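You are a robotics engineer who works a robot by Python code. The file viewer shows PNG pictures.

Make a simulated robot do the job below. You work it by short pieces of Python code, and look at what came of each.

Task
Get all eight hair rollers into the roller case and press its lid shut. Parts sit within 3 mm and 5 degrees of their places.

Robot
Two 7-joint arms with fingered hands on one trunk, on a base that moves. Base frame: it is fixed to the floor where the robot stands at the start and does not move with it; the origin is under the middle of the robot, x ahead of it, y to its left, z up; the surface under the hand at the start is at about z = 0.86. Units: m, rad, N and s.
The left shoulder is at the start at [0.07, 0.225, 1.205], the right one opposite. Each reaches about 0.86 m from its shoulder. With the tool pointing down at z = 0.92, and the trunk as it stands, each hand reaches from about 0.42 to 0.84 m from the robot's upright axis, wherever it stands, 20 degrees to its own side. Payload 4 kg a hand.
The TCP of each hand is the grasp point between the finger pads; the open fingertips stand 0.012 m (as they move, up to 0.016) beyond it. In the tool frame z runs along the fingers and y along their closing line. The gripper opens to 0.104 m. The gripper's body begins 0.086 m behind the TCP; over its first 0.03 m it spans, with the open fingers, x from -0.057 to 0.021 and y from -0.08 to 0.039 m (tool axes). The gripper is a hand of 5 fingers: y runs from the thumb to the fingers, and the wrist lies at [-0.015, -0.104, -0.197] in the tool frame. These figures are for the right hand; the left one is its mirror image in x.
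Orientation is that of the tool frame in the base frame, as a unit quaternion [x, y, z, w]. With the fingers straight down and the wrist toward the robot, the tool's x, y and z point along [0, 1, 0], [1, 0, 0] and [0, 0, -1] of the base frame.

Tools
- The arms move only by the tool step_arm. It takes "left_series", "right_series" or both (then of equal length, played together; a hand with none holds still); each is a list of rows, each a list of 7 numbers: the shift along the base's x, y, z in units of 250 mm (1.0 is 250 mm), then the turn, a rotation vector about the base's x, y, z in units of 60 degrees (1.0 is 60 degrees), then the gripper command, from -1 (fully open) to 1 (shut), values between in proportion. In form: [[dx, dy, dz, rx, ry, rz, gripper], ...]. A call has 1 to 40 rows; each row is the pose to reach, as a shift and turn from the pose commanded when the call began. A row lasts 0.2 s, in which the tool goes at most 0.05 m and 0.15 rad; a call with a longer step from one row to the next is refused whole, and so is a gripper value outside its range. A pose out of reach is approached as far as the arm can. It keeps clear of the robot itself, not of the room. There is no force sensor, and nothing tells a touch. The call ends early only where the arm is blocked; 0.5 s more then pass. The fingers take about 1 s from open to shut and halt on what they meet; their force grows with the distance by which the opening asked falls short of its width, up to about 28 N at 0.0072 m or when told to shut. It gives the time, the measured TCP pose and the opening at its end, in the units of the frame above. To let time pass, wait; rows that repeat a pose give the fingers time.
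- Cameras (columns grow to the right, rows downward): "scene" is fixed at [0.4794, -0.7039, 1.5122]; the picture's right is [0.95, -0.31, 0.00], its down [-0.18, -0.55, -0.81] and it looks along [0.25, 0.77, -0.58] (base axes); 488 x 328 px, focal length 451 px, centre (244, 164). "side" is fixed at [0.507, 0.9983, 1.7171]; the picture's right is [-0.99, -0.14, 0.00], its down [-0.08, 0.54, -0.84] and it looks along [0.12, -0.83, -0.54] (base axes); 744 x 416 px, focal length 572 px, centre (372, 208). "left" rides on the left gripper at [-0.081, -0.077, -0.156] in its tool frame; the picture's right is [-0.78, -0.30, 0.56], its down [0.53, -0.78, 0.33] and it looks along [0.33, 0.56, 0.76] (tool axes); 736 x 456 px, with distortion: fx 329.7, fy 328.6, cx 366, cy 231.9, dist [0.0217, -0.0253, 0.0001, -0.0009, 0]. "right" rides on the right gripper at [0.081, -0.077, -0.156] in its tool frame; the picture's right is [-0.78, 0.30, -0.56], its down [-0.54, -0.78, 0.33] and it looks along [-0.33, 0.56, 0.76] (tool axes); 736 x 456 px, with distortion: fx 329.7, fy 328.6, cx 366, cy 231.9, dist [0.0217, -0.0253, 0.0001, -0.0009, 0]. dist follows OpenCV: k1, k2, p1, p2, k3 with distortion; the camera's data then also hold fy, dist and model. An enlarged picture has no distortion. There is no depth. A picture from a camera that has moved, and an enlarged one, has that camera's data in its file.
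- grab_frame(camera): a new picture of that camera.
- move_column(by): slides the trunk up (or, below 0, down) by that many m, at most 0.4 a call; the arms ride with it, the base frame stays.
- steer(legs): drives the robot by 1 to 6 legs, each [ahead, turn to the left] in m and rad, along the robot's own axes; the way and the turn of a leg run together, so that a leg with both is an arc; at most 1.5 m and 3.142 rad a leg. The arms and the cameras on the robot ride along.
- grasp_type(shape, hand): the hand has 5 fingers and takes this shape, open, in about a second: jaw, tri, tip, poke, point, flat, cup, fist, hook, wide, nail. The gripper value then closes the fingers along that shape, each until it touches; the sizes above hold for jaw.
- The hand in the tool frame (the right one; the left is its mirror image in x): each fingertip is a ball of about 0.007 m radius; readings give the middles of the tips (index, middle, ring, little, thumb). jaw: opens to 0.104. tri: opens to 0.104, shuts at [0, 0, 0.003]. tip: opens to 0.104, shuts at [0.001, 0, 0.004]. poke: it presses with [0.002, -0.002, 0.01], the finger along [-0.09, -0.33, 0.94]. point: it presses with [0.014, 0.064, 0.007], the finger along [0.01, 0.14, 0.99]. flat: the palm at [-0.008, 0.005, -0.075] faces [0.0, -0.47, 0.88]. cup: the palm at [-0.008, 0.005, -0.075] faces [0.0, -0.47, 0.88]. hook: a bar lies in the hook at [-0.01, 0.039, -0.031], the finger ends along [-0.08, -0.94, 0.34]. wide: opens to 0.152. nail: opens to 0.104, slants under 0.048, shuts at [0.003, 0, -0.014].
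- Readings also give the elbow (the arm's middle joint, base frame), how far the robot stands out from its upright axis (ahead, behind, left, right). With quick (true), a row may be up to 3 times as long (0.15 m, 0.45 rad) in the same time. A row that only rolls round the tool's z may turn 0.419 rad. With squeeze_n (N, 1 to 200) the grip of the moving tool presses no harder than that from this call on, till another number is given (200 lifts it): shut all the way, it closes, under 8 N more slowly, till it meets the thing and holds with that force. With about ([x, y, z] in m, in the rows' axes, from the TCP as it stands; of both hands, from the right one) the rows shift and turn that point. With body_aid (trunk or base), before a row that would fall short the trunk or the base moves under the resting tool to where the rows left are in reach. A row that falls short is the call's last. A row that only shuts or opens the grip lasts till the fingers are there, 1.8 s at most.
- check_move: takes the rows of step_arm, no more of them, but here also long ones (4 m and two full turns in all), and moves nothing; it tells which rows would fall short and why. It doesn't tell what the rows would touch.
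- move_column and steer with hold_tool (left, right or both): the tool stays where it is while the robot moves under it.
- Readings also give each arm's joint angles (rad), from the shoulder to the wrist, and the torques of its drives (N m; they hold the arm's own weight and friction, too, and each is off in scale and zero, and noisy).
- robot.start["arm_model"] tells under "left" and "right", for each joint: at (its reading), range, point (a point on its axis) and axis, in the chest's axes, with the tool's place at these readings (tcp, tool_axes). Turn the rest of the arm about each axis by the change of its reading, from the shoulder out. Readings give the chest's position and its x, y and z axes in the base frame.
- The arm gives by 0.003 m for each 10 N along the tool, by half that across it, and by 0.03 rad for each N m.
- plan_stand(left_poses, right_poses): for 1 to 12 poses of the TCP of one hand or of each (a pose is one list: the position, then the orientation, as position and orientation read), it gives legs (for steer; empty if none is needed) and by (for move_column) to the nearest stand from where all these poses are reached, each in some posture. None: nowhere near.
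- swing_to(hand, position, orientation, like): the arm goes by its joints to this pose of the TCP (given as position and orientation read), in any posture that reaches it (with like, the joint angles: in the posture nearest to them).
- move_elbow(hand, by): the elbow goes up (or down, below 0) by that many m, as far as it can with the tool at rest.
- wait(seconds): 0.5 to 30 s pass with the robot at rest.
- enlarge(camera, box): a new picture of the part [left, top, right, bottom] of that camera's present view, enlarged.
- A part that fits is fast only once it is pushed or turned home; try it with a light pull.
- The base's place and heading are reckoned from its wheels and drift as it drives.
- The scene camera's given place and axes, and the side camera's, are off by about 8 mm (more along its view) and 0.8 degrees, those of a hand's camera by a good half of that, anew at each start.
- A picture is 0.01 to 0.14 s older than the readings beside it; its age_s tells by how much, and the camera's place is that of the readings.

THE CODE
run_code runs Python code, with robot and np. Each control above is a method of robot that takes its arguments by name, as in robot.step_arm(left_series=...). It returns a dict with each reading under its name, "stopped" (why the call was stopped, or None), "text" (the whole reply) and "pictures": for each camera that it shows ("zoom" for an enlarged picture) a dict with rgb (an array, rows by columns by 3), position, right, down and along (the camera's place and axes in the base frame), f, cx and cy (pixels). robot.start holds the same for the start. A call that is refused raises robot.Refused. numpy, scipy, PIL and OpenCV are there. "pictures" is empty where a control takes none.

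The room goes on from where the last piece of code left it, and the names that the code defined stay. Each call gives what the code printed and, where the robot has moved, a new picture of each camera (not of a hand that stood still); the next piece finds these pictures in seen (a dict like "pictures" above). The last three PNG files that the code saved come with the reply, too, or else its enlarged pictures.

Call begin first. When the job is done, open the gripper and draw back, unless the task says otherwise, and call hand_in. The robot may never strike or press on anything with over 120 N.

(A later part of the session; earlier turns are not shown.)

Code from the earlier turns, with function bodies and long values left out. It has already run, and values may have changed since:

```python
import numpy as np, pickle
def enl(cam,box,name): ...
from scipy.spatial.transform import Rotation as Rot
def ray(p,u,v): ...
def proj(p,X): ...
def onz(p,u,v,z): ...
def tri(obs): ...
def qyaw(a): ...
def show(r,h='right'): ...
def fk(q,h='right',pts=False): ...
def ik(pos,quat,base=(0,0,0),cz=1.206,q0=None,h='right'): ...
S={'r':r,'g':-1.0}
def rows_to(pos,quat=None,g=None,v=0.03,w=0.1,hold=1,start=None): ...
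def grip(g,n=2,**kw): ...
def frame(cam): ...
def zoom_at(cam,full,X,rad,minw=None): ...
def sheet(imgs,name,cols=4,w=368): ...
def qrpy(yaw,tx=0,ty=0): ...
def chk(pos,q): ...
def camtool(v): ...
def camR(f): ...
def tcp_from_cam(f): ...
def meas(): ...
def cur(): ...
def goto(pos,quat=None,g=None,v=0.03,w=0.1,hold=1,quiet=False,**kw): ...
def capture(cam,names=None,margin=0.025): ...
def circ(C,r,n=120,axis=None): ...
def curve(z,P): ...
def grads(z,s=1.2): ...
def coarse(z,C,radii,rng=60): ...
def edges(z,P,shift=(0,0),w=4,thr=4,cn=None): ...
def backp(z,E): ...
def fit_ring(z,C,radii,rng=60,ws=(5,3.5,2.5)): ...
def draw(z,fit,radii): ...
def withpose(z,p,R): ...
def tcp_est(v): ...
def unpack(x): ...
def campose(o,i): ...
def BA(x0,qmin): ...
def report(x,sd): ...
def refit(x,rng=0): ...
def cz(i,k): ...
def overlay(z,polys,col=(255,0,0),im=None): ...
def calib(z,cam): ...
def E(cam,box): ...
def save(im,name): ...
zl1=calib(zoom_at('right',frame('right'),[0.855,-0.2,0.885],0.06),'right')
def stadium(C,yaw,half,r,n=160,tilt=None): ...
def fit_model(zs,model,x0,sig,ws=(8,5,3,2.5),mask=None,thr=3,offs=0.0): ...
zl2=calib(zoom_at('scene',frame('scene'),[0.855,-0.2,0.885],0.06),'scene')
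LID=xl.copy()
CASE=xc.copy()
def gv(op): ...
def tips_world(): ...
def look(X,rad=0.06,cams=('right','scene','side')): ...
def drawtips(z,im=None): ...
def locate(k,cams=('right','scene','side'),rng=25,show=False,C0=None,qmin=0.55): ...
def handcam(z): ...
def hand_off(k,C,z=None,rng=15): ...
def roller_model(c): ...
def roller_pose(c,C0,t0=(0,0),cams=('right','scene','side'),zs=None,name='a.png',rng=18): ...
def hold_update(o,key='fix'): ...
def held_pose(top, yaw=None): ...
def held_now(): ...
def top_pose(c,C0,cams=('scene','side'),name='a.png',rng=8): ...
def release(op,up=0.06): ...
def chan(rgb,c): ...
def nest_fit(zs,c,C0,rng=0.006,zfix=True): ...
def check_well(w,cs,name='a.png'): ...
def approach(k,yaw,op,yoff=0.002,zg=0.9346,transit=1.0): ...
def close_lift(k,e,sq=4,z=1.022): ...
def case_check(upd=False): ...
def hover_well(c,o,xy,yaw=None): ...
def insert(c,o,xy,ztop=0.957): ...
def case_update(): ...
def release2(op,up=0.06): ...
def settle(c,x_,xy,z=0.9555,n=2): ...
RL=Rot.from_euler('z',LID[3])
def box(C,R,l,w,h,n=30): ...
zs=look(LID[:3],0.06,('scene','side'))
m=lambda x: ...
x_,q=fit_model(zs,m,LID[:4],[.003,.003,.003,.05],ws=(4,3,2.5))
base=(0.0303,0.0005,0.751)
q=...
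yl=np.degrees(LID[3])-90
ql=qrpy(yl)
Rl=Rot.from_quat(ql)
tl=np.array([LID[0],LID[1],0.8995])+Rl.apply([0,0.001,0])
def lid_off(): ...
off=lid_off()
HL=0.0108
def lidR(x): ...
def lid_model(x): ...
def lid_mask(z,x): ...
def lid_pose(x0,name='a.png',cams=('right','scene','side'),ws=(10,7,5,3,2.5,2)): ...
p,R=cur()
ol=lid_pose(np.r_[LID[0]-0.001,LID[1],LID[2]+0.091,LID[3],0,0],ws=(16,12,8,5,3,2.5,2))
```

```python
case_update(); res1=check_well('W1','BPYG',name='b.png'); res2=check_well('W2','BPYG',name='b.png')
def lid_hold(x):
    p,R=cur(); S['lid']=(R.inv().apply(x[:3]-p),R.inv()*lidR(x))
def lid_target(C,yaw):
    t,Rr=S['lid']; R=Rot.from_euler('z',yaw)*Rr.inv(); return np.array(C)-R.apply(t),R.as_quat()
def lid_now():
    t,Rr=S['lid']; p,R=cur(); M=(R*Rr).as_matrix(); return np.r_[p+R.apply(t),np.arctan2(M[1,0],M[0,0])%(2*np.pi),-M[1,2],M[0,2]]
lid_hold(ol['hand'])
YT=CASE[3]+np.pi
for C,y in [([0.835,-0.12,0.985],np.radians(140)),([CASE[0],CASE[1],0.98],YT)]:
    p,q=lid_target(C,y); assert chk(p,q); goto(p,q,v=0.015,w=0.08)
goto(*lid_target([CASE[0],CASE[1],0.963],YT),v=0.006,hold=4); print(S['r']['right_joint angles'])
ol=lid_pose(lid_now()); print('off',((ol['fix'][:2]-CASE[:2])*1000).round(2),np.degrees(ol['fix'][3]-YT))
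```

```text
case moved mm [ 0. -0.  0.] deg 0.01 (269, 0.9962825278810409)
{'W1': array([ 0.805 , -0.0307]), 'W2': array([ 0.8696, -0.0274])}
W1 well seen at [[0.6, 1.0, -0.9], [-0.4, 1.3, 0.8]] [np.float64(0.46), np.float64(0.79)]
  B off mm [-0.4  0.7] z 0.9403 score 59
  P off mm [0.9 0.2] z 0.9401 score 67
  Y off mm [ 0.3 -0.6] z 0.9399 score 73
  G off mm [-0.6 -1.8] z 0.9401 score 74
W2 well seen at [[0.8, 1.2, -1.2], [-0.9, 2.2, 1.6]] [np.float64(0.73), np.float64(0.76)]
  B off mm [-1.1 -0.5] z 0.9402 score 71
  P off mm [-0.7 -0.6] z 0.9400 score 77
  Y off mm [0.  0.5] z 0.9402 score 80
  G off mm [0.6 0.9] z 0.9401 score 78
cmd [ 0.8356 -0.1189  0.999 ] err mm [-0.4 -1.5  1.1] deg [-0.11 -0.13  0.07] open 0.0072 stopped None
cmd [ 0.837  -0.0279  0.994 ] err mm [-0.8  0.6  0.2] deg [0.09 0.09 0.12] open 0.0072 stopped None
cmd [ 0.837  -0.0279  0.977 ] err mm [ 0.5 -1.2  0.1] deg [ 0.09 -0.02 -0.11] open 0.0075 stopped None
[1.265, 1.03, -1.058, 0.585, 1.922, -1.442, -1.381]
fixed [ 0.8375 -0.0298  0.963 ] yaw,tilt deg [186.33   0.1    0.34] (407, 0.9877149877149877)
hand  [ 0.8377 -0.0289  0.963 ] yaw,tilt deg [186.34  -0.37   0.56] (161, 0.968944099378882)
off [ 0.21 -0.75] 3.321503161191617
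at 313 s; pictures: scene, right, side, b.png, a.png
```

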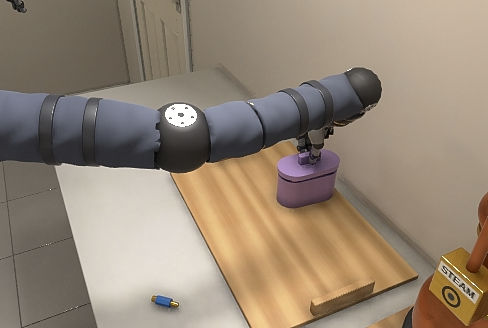

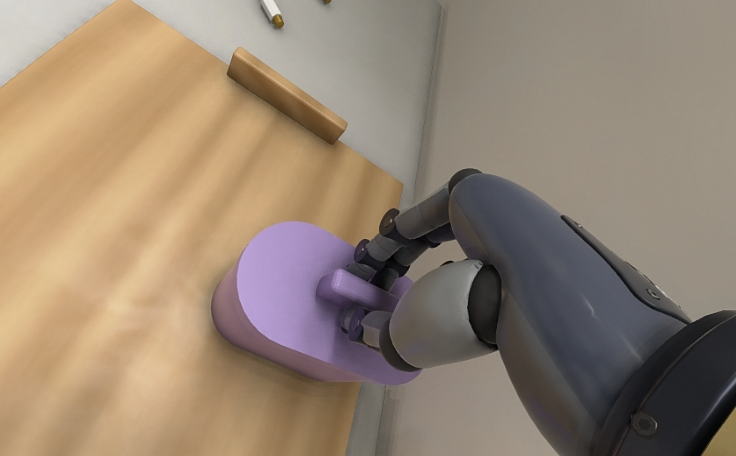

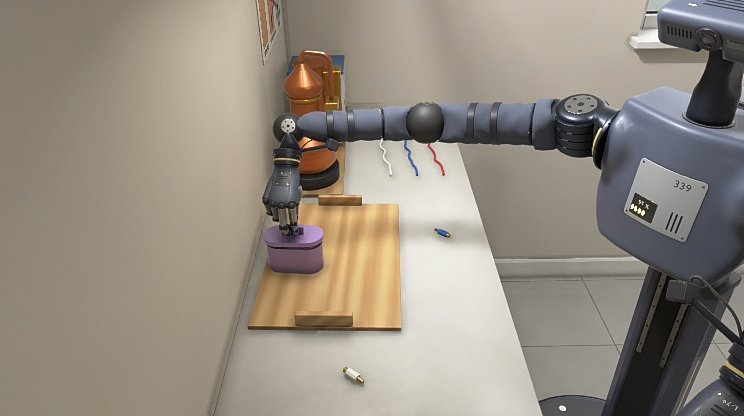

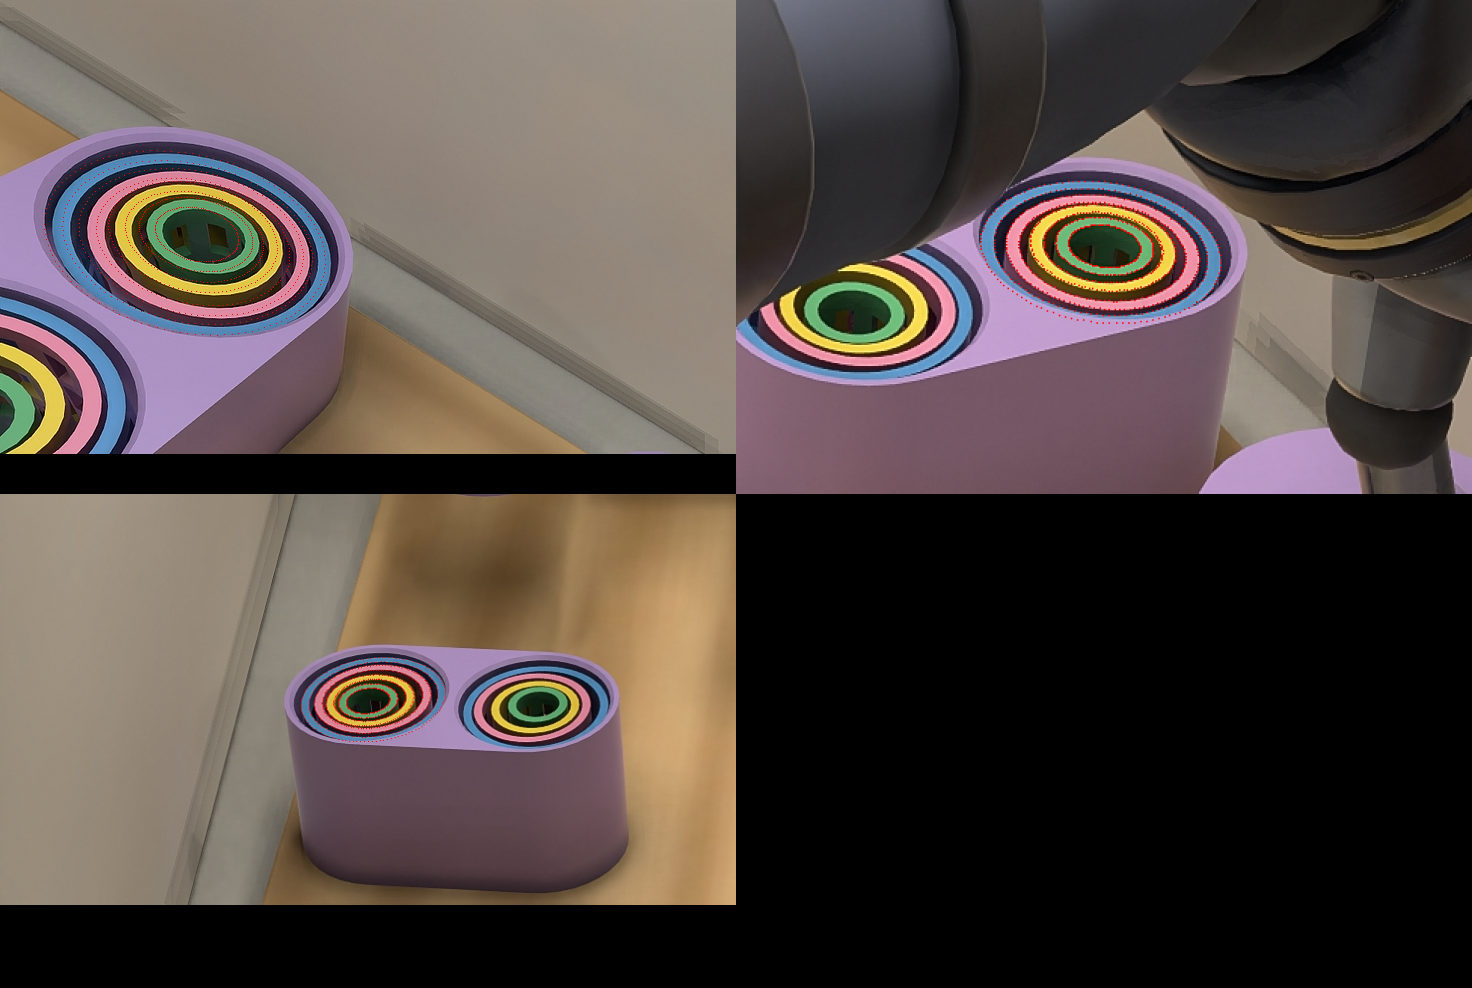

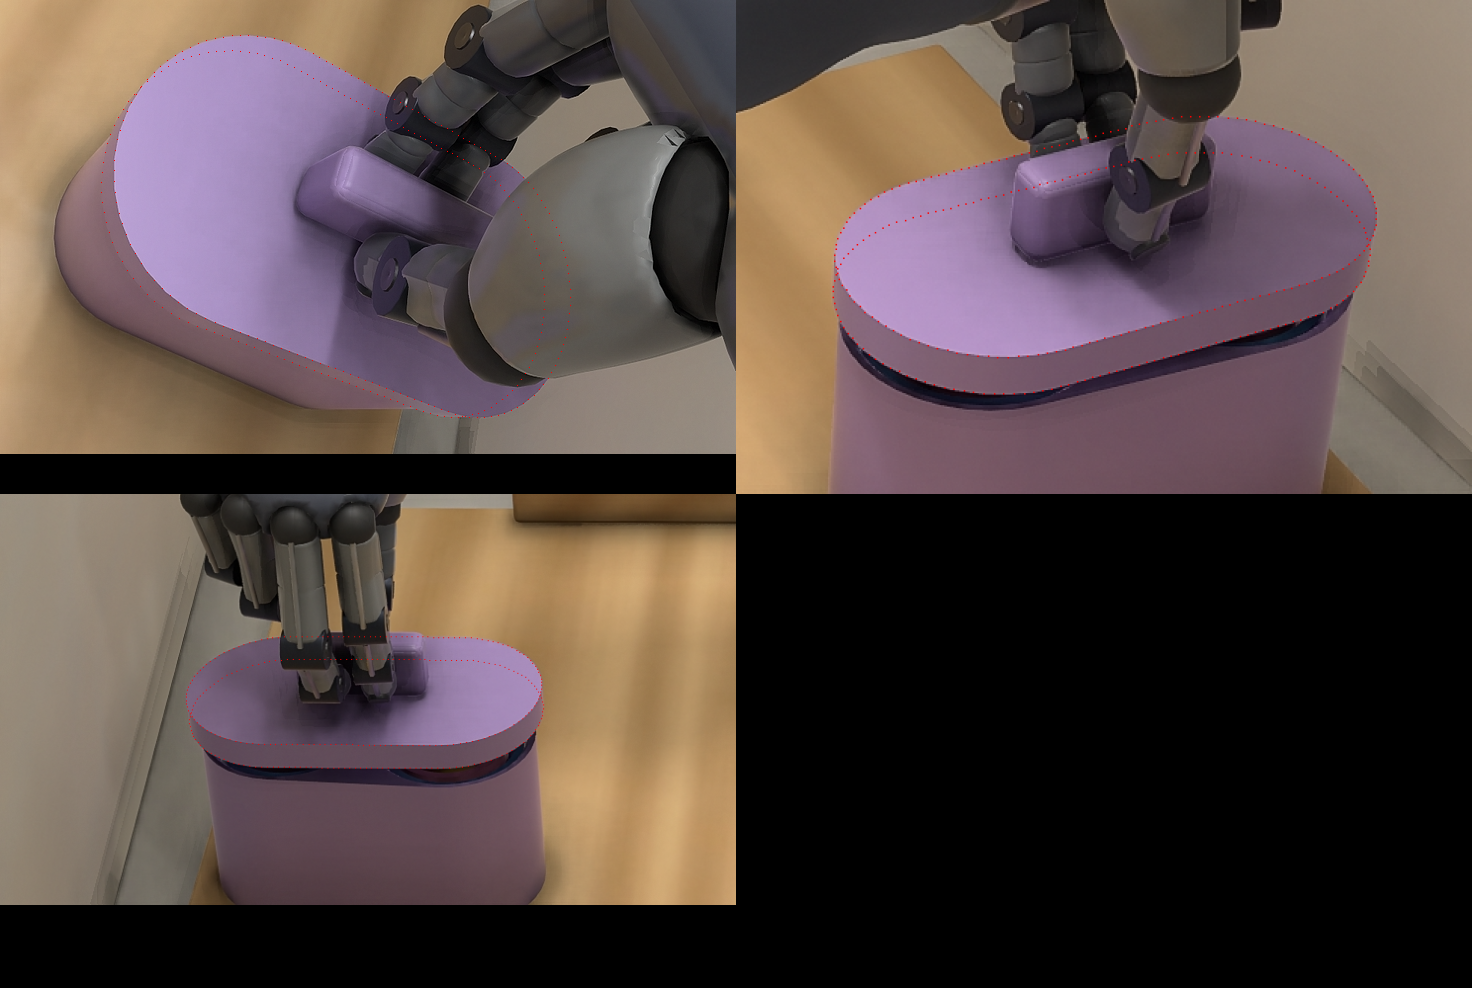

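```python
for zt in [0.960,0.958,0.9565]:
    lid_hold(ol['fix']); goto(*lid_target([CASE[0],CASE[1],zt],YT),v=0.003,w=0.03,hold=3)
    ol=lid_pose(lid_now(),ws=(7,5,3,2.5,2)); print('   off',((ol['fix'][:2]-CASE[:2])*1000).round(2),np.degrees(ol['fix'][3]-YT).round(2))
print(S['r']['right_joint torques'])
```

```text
cmd [ 0.8368 -0.0271  0.974 ] err mm [-0.6  0.2 -1. ] deg [-0.05 -0.14 -0.11] open 0.0081 stopped None
fixed [ 0.8363 -0.0282  0.9595] yaw,tilt deg [182.17  -0.43  -0.16] (415, 0.9686746987951808)
hand  [ 0.8374 -0.0282  0.9599] yaw,tilt deg [182.15  -0.52   0.01] (130, 0.9846153846153847)
   off [-1.02  0.82] -0.84
cmd [ 0.8379 -0.028   0.9725] err mm [-1.2 -0.9 -1. ] deg [ 0.11  0.16 -0.26] open 0.0081 stopped None
fixed [ 0.8369 -0.0292  0.958 ] yaw,tilt deg [182.76   0.29   0.18] (399, 0.9949874686716792)
hand  [ 0.8384 -0.0291  0.9586] yaw,tilt deg [183.07  -0.21   0.28] (141, 0.9929078014184397)
   off [-0.4  -0.12] -0.24
cmd [ 0.8382 -0.0278  0.971 ] err mm [ 0.6 -2.  -0.6] deg [ 0.17 -0.12  0.07] open 0.0081 stopped None
fixed [ 0.8385 -0.0294  0.9567] yaw,tilt deg [183.24   0.16  -0.25] (393, 0.989821882951654)
hand  [ 0.8388 -0.029   0.9571] yaw,tilt deg [183.32  -0.53   0.1 ] (143, 0.986013986013986)
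   off [ 1.15 -0.39] 0.23
[13.32, 6.02, 4.44, 3.83, 0.81, 0.15, -0.05]
at 316 s; pictures: scene, right, side, a.png
```

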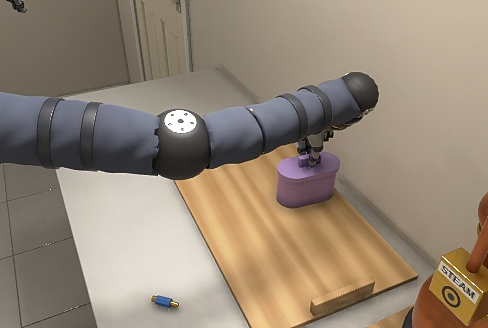

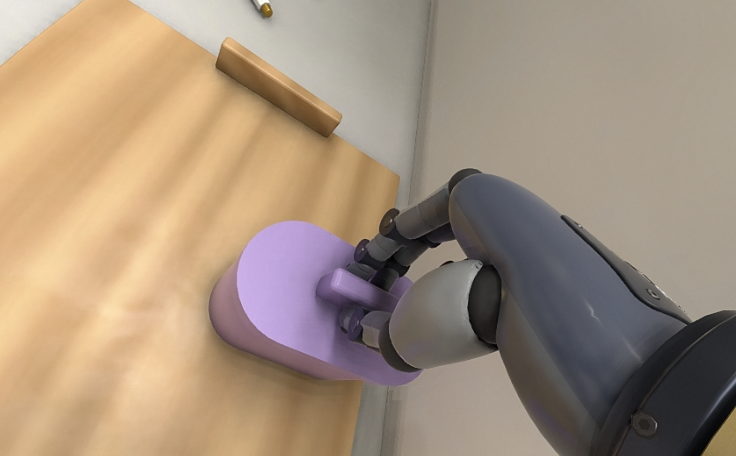

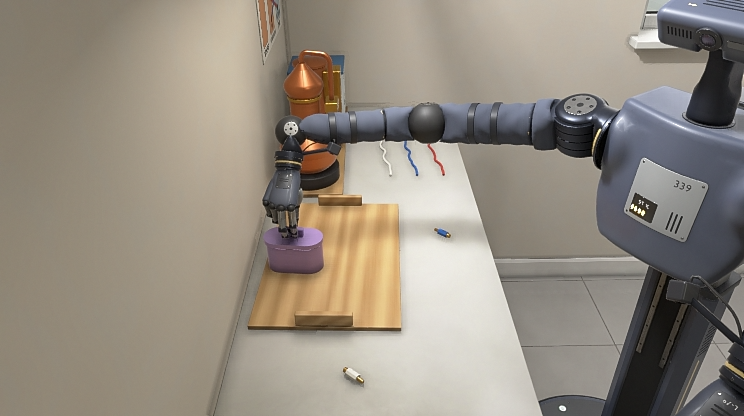

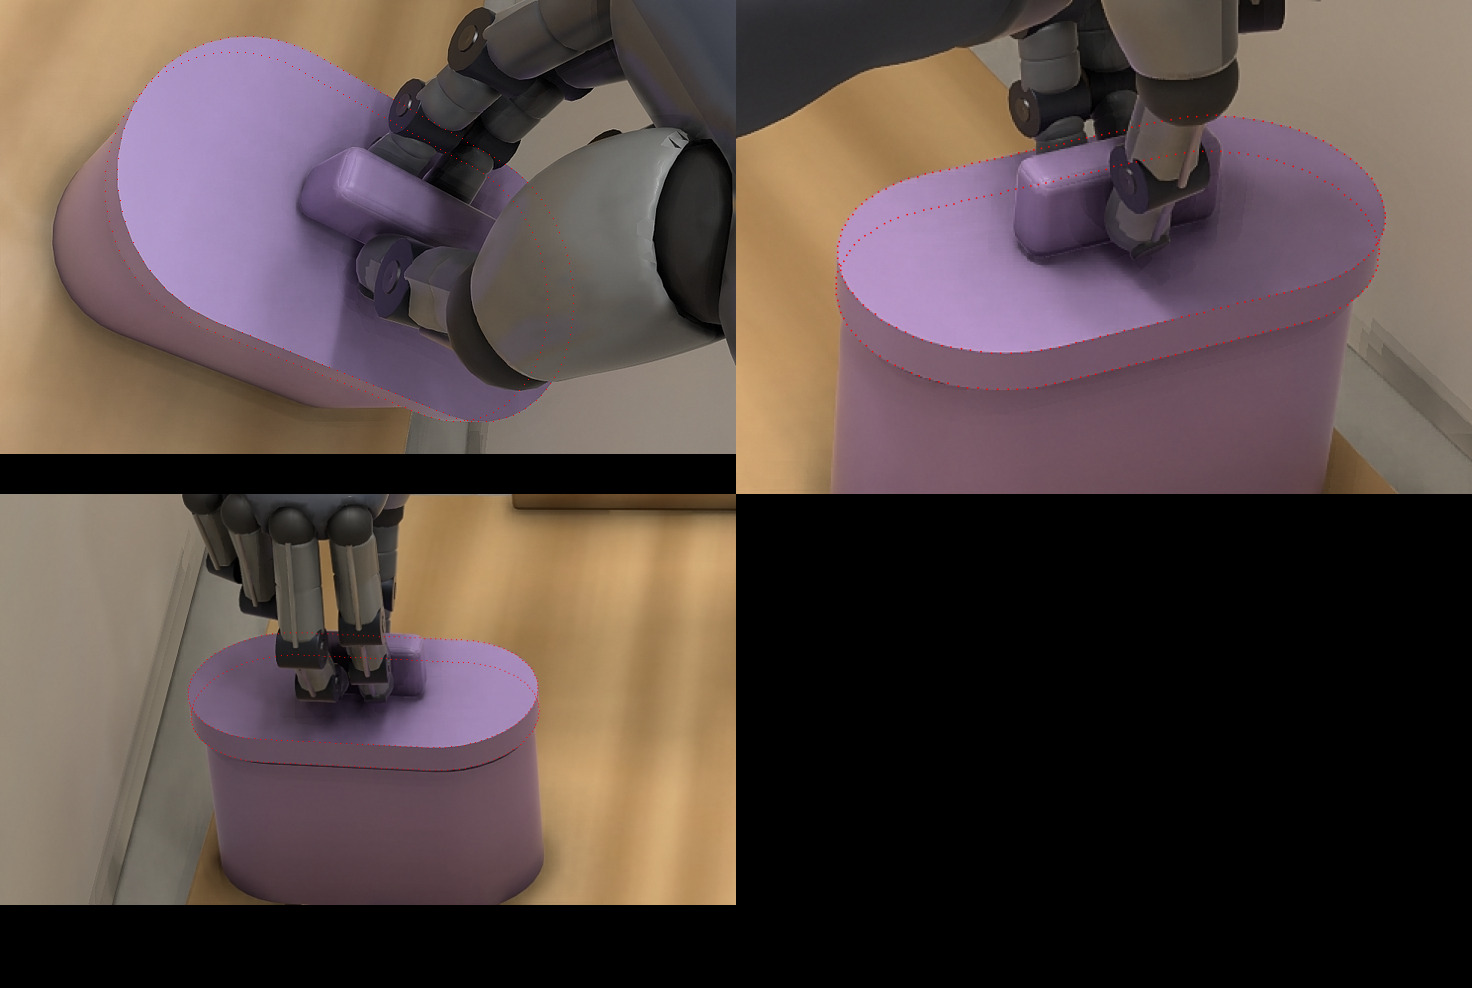

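```python
def lid_step(zt,gain=0.55,cams=('scene','side'),rot=True):
    global ol
    x=ol['fix']; p,R=cur()
    dC=np.r_[(CASE[:2]-x[:2])*gain,zt-x[2]]
    dr=np.array([-x[4],-x[5],YT-x[3]])*gain*0.8*(1 if rot else 0)
    dR=Rot.from_rotvec(dr); pn=x[:3]+dC+dR.apply(p-x[:3])
    goto(pn,(dR*R).as_quat(),v=0.002,w=0.03,hold=3)
    ol=lid_pose(np.r_[x[:3]+dC,x[3]+dr[2],x[4]+dr[0],x[5]+dr[1]],cams=cams,ws=(7,5,3,2.5,2))
    print('   off',((ol['fix'][:2]-CASE[:2])*1000).round(2),np.degrees(ol['fix'][3]-YT).round(2),S['r']['right_joint torques'])
for zt in [0.9556,0.9547]:
    lid_step(zt)
for i in range(4):
    if np.linalg.norm(ol['fix'][:2]-CASE[:2])<0.0005 and abs(np.degrees(ol['fix'][3]-YT))<0.4: break
    lid_step(0.9546)
lid_step(0.9522,gain=0.4,cams=('right','scene','side'))
```

```text
cmd [ 0.8376 -0.0276  0.9699] err mm [ 0.5 -0.4 -0.2] deg [-0.1   0.    0.06] open 0.0081 stopped None
fixed [ 0.8377 -0.0293  0.9562] yaw,tilt deg [183.21  -0.37  -0.11] (397, 0.982367758186398)
   off [ 0.43 -0.3 ] 0.21 [13.3, 5.17, 4.47, 3.56, 0.82, 0.15, -0.06]
cmd [ 0.8374 -0.0274  0.9684] err mm [ 0.5 -1.3 -0.6] deg [-0.27 -0.05  0.15] open 0.0081 stopped None
fixed [ 0.838  -0.0292  0.9543] yaw,tilt deg [183.23  -0.36  -0.1 ] (401, 0.9850374064837906)
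   off [ 0.71 -0.13] 0.23 [13.17, 5.61, 4.41, 3.83, 0.79, 0.15, -0.05]
cmd [ 0.837  -0.0274  0.9687] err mm [ 0.4 -0.4  0.9] deg [-0.08 -0.32 -0.21] open 0.0081 stopped None
fixed [ 0.8374 -0.0285  0.9548] yaw,tilt deg [182.71   0.13  -0.22] (397, 0.9974811083123426)
   off [0.14 0.56] -0.29 [13.59, 5.28, 4.53, 3.36, 0.79, 0.12, -0.05]
cmd [ 0.837  -0.0277  0.9686] err mm [-0.1 -0.9  0. ] deg [ 0.09 -0.08  0.01] open 0.0081 stopped None
fixed [ 0.8371 -0.0291  0.9548] yaw,tilt deg [183.11   0.21   0.07] (394, 0.9923857868020305)
   off [-0.23 -0.05] 0.11 [13.02, 5.97, 4.61, 3.77, 0.82, 0.09, -0.03]
cmd [ 0.8371 -0.0277  0.9659] err mm [ 0.2 -1.2 -0.7] deg [0.16 0.06 0.04] open 0.0081 stopped None
fixed [ 0.8375 -0.029   0.9516] yaw,tilt deg [183.09   0.19   0.09] (395, 0.9924050632911392)
hand  [ 0.8376 -0.0288  0.9521] yaw,tilt deg [183.14  -0.47   0.43] (154, 1.0)
   off [0.18 0.01] 0.09 [13.42, 6.02, 4.37, 3.73, 0.81, 0.12, -0.06]
at 321 s; pictures: scene, right, side, a.png
```

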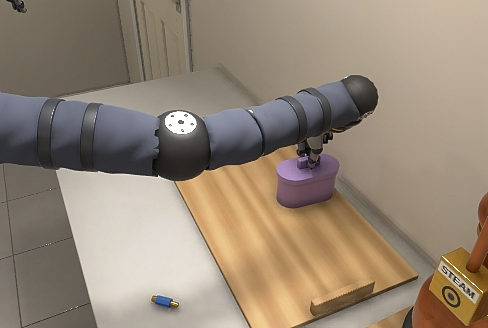

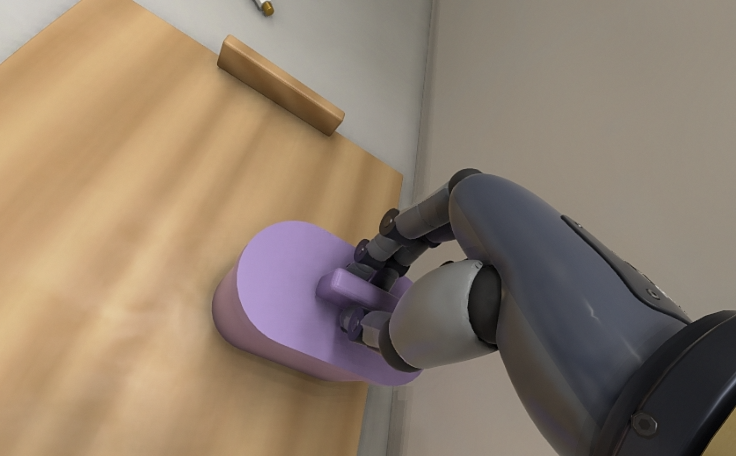

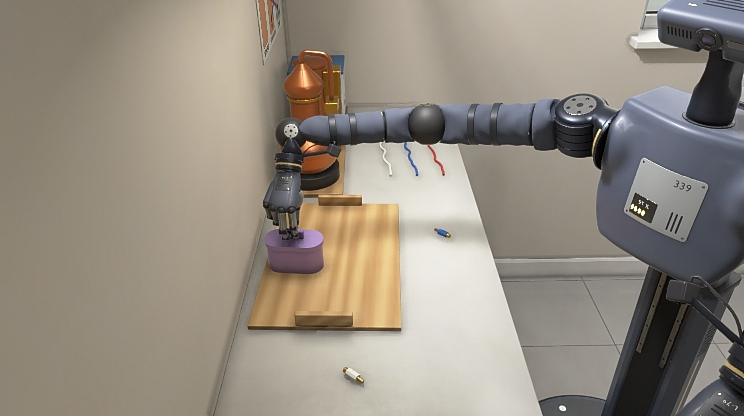

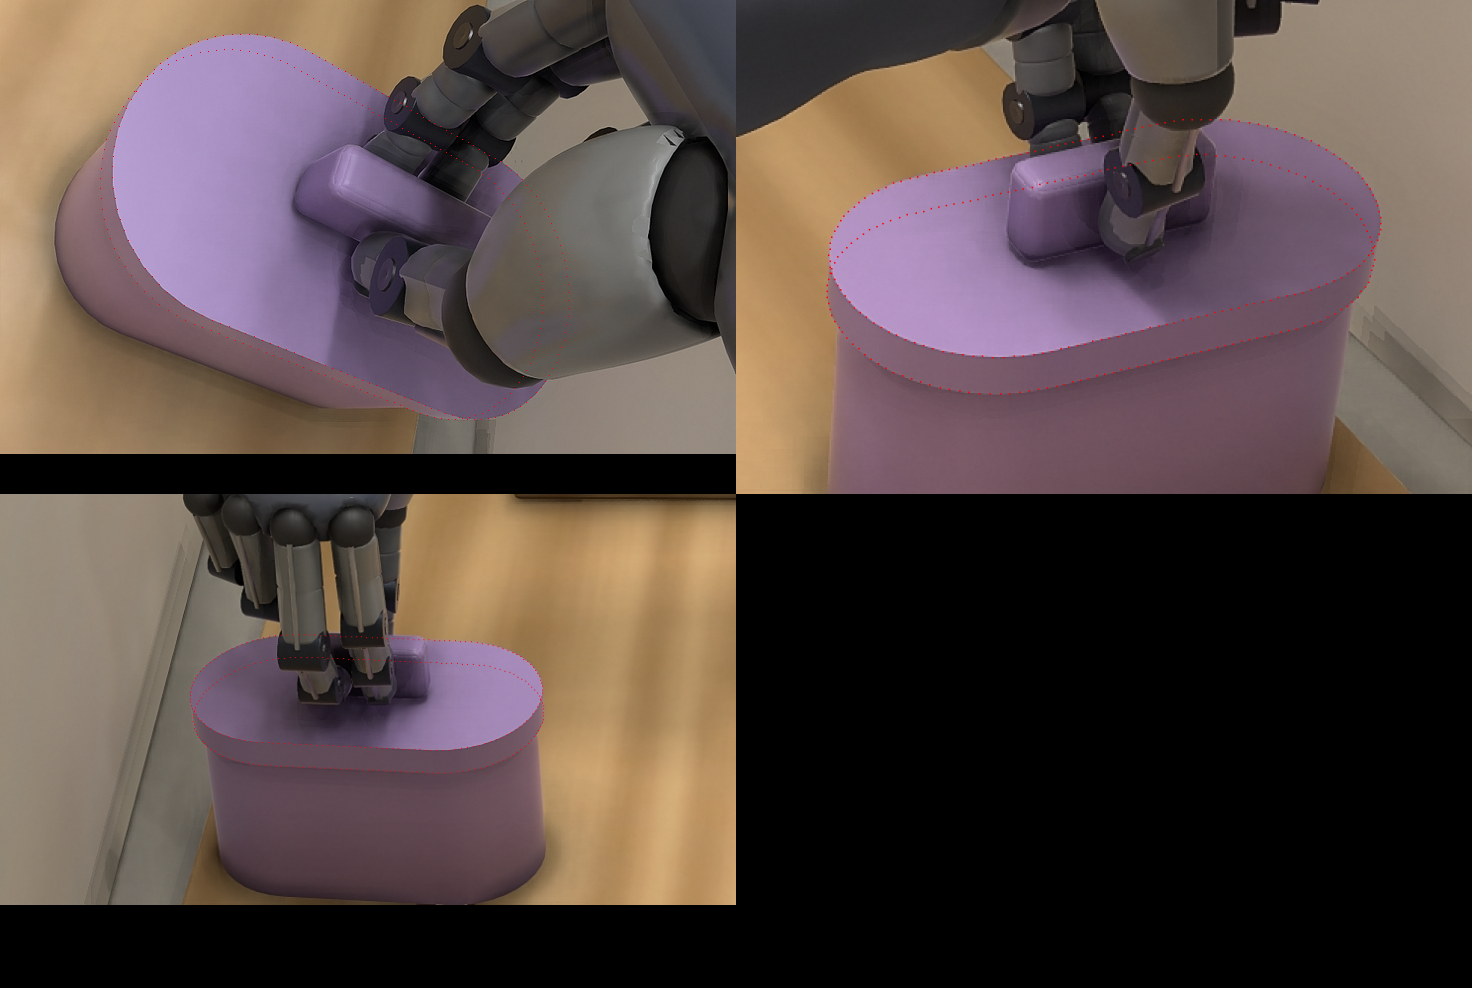

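```python
def jac(q):
    p,R=fk(q); J=np.zeros((6,7))
    for i in range(7):
        d=np.array(q,float); d[i]+=1e-4; p2,R2=fk(d); J[:3,i]=(p2-p)/1e-4; J[3:,i]=Rot.from_matrix(R2@R.T).as_rotvec()/1e-4
    return J
tau0=np.array([13.35,5.9,4.45,3.72,0.81,0.12,-0.05])
def force(t0=None):
    r=S['r']; J=jac(r['right_joint angles']); dt=np.array(r['right_joint torques'])-(tau0 if t0 is None else t0)
    w=np.array([1/.3,1/.4,1/.15,1/.2,1/.05,1/.05,1/.03])
    F=np.linalg.lstsq((J[:3].T*w[:,None]),dt*w,rcond=None)[0]
    return (np.array(r['chest axes']).T@F).round(1)   # force that the hand exerts
def push(dz,cams=('scene','side')):
    global ol
    p,R=cur(); goto(p+[0,0,-dz],None,v=0.001,hold=2,quiet=True)
    x=ol['fix'].copy(); x[2]-=min(dz,0.002)/2
    ol=lid_pose(x,cams=cams,ws=(7,5,3,2.5,2))
    print('   cmd z %.4f meas z %.4f'%(cur()[0][2],meas()[0][2]),'F',force(),'open',S['r']['right_opening'])
for i in range(4):
    push(0.002)
    if abs(force()[2])>12: break
```

```text
fixed [ 0.8372 -0.0292  0.9501] yaw,tilt deg [183.07   0.23   0.04] (396, 0.9924242424242424)
   cmd z 0.9639 meas z 0.9647 F [-0.   0.1 -0.1] open 0.0081
fixed [ 0.8377 -0.0291  0.9484] yaw,tilt deg [183.07   0.23   0.03] (395, 0.9924050632911392)
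   cmd z 0.9619 meas z 0.9625 F [ 0.1  0.1 -0.2] open 0.0081
fixed [ 0.8372 -0.0288  0.9465] yaw,tilt deg [183.02   0.24   0.02] (397, 0.9949622166246851)
   cmd z 0.9599 meas z 0.9599 F [-0.2 -0.6  0.4] open 0.0081
fixed [ 0.8368 -0.0285  0.9459] yaw,tilt deg [182.89  -0.01  -0.03] (402, 0.9950248756218906)
   cmd z 0.9579 meas z 0.9600 F [-0.4  0.1 -2.7] open 0.0083
at 326 s; pictures: scene, right, side, a.png
```

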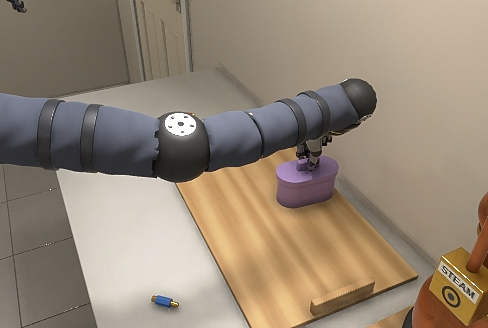

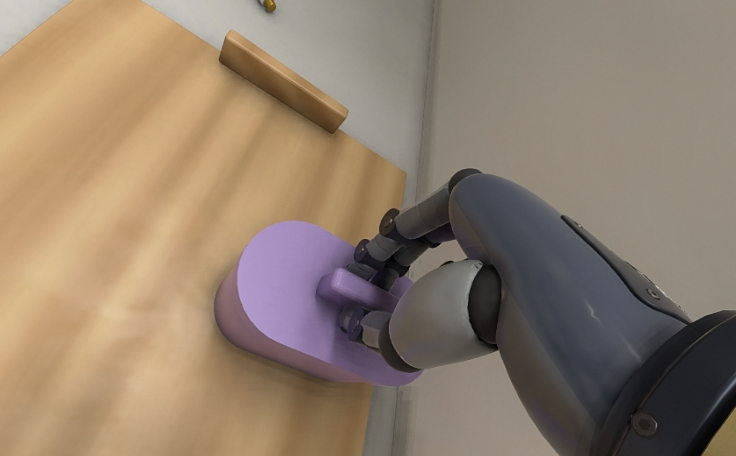

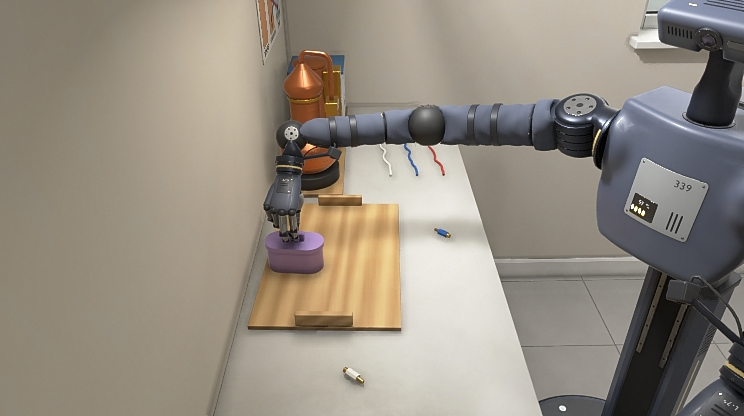

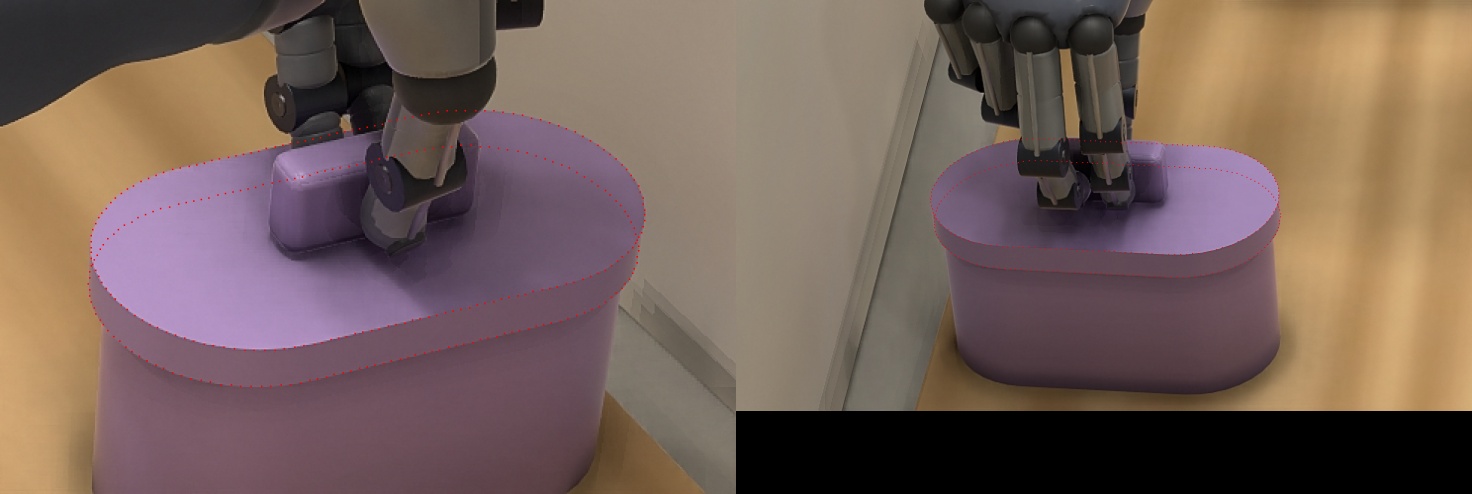

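```python
for i in range(8):
    push(0.002)
    print('     tips',np.array(S['r']['right_fingertips'])[[0,1,4]].tolist())
    if abs(force()[2])>23 or np.linalg.norm(ol['fix'][:2]-CASE[:2])>0.003: break
```

```text
fixed [ 0.8368 -0.0285  0.9459] yaw,tilt deg [182.87  -0.03  -0.03] (406, 0.9901477832512315)
   cmd z 0.9559 meas z 0.9595 F [-0.5  0.4 -5.7] open 0.0084
     tips [[0.0087, 0.0107, 0.0042], [-0.0093, 0.012, 0.0036], [0.0003, -0.0141, 0.0029]]
fixed [ 0.8368 -0.0285  0.9459] yaw,tilt deg [182.88  -0.03  -0.03] (402, 0.9925373134328358)
   cmd z 0.9539 meas z 0.9596 F [ 0.5  0.1 -7.4] open 0.0082
     tips [[0.0087, 0.0107, 0.0042], [-0.0093, 0.012, 0.0036], [0.0003, -0.0141, 0.0029]]
fixed [ 0.8367 -0.0284  0.9459] yaw,tilt deg [182.9   -0.    -0.03] (407, 0.9877149877149877)
   cmd z 0.9519 meas z 0.9591 F [ -1.5   0.6 -10.3] open 0.0091
     tips [[0.0087, 0.0107, 0.0042], [-0.0095, 0.0111, 0.0032], [0.0003, -0.0141, 0.0029]]
fixed [ 0.8367 -0.0284  0.9459] yaw,tilt deg [182.89  -0.03  -0.03] (404, 0.9900990099009901)
   cmd z 0.9499 meas z 0.9573 F [ -2.  -0. -13.] open 0.0094
     tips [[0.0087, 0.0107, 0.0042], [-0.0095, 0.0111, 0.0032], [-0.0011, -0.0139, 0.003]]
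fixed [ 0.8367 -0.0284  0.9459] yaw,tilt deg [182.9   -0.03  -0.02] (398, 0.992462311557789)
   cmd z 0.9479 meas z 0.9555 F [ -0.2   1.  -14.2] open 0.0092
     tips [[0.0087, 0.0107, 0.0042], [-0.0095, 0.0111, 0.0032], [0.0002, -0.0131, 0.0035]]
fixed [ 0.8369 -0.0287  0.946 ] yaw,tilt deg [182.92  -0.06  -0.05] (404, 0.9801980198019802)
   cmd z 0.9459 meas z 0.9555 F [ -1.1   1.6 -16.8] open 0.0094
     tips [[0.0087, 0.0107, 0.0042], [-0.0095, 0.0111, 0.0032], [0.0002, -0.0131, 0.0035]]
fixed [ 0.8369 -0.0286  0.946 ] yaw,tilt deg [182.98  -0.05  -0.07] (399, 0.9949874686716792)
   cmd z 0.9439 meas z 0.9561 F [ -2.5   2.9 -19.9] open 0.0082
     tips [[0.0088, 0.0094, 0.004], [-0.0087, 0.0122, 0.0039], [-0.0002, -0.013, 0.0041]]
fixed [ 0.8368 -0.0285  0.946 ] yaw,tilt deg [183.01  -0.04  -0.05] (399, 0.9899749373433584)
   cmd z 0.9419 meas z 0.9561 F [ -0.6   3.4 -22.6] open 0.0081
     tips [[0.0088, 0.0106, 0.0043], [-0.0087, 0.0122, 0.0039], [-0.0002, -0.013, 0.0041]]
at 337 s; pictures: scene, right, left, side, a.png
```

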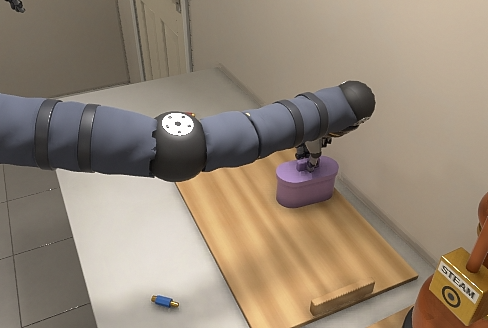

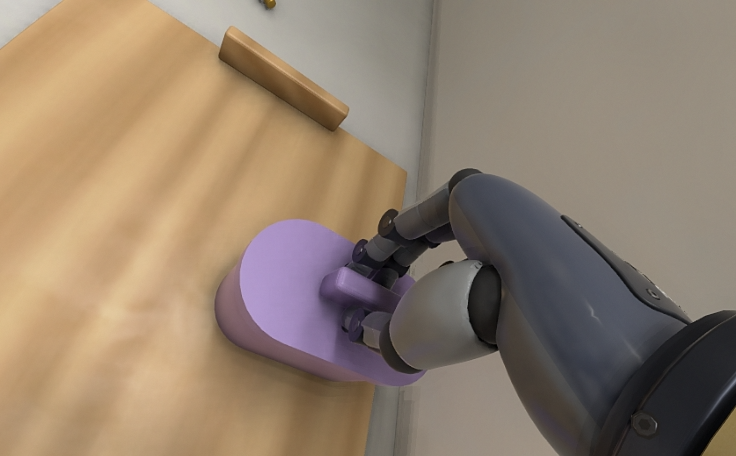

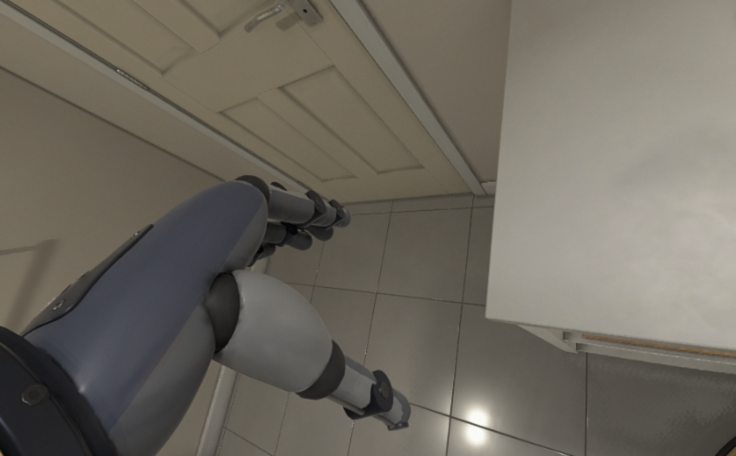

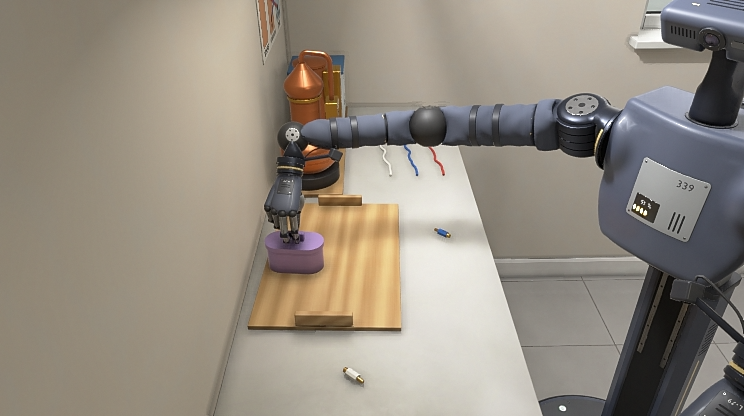

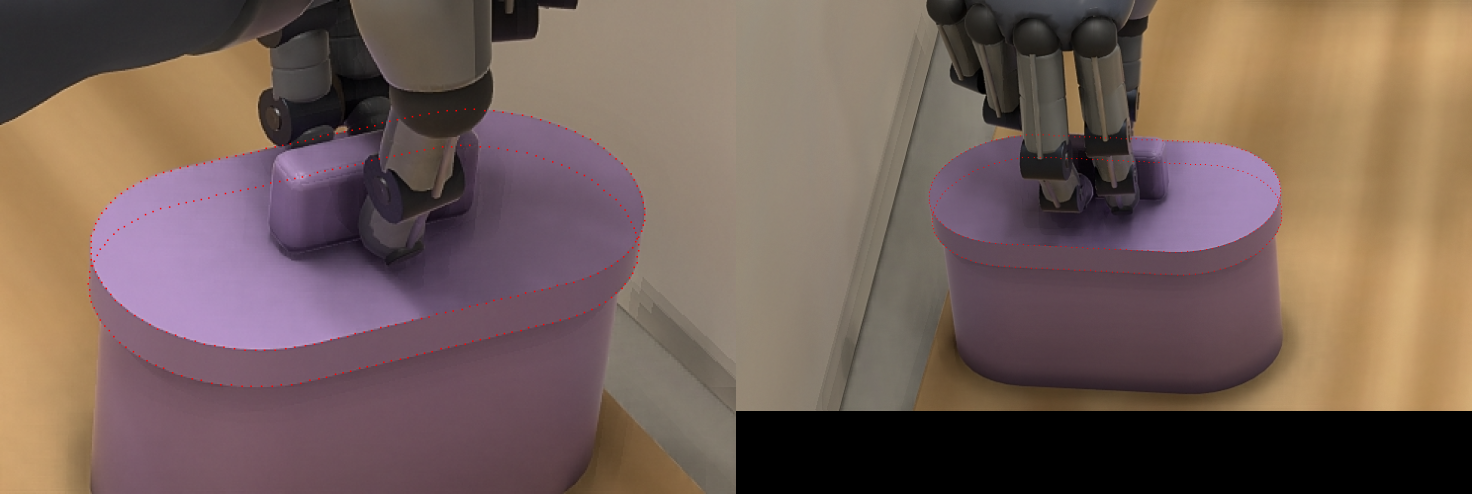

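```python
def case_bottom(zs):
    m=lambda x:[stadium(x[:3],x[3],CASE[4],CASE[5]-0.0001,tilt=x[4:6])]
    def mk(z,x):
        P=m(x)[0]; t=np.roll(P,-1,0)-np.roll(P,1,0); n=np.c_[t[:,1],-t[:,0]]; n/=np.linalg.norm(n,axis=1)[:,None]
        d=(z['position']-P)[:,:2]; d/=np.linalg.norm(d,axis=1)[:,None]; return [(n*d).sum(1)>0.2]
    x,q=fit_model(zs,m,np.r_[CASE[:2],0.875,CASE[3],0,0],[.003,.003,.003,.03,.01,.01],ws=(8,5,3,2.5),mask=mk,thr=2)
    print('case bottom',x[:3],np.degrees(x[3:]).round(2),q); return x,m(x)
def both(name='b.png'):
    zs=look([CASE[0],CASE[1],0.905],0.07,('scene','side')); x,P=case_bottom(zs)
    sheet([overlay(z,P+lid_model(ol['fix'])) for z in zs],name,2,736); return x
S['r']=robot.wait(seconds=1)
p,R=cur(); goto([p[0],p[1],0.953],None,v=0.002,hold=2); print(force())
goto([p[0],p[1],0.9562],None,v=0.001,hold=2); print(force())
ol=lid_pose(ol['fix'],cams=('scene','side'),ws=(7,5,3,2.5,2)); xb0=both()
for i in range(4):
    p,R=cur(); goto(p+[0,0,0.0015],None,v=0.001,hold=2,quiet=True)
    ol=lid_pose(ol['fix']+[0,0,0.0005,0,0,0],cams=('scene','side'),ws=(7,5,3,2.5,2)); print('  cmd',cur()[0][2],force())
    if ol['fix'][2]>0.9475: break
xb=both()
```

```text
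cmd [ 0.8371 -0.0277  0.953 ] err mm [-0.7 -0.6  4.7] deg [ 0.38 -0.17  0.04] open 0.0073 stopped None
[ 0.7 -0.  -7. ]
cmd [ 0.8371 -0.0277  0.9562] err mm [-0.9 -0.7  2. ] deg [ 0.27 -0.06  0.04] open 0.007 stopped None
[-0.4  0.4 -3.6]
fixed [ 0.8368 -0.0283  0.9461] yaw,tilt deg [183.09  -0.    -0.03] (400, 0.9925)
case bottom [ 0.8368 -0.0283  0.8743] [3.22 0.12 0.03] (143, 1.0)
fixed [ 0.8374 -0.0278  0.9461] yaw,tilt deg [183.52   0.01  -0.02] (399, 0.9874686716791979)
  cmd 0.9577 [ 0.4 -0.4  0.7]
fixed [ 0.837  -0.0279  0.9462] yaw,tilt deg [183.87   0.02   0.12] (399, 0.9874686716791979)
  cmd 0.9591999999999999 [-0.1 -0.1  2.6]
fixed [ 0.8376 -0.0283  0.9472] yaw,tilt deg [183.96  -0.19   0.91] (401, 0.9925187032418953)
  cmd 0.9606999999999999 [0.1 0.4 1.9]
fixed [ 0.8368 -0.0275  0.9492] yaw,tilt deg [183.59   0.76  -0.22] (401, 0.9900249376558603)
  cmd 0.9621999999999998 [0.2 0.2 2.4]
case bottom [ 0.8363 -0.0261  0.8756] [3.75 4.7  0.22] (138, 0.8985507246376812)
at 345 s; pictures: scene, right, left, side, a.png, b.png
```

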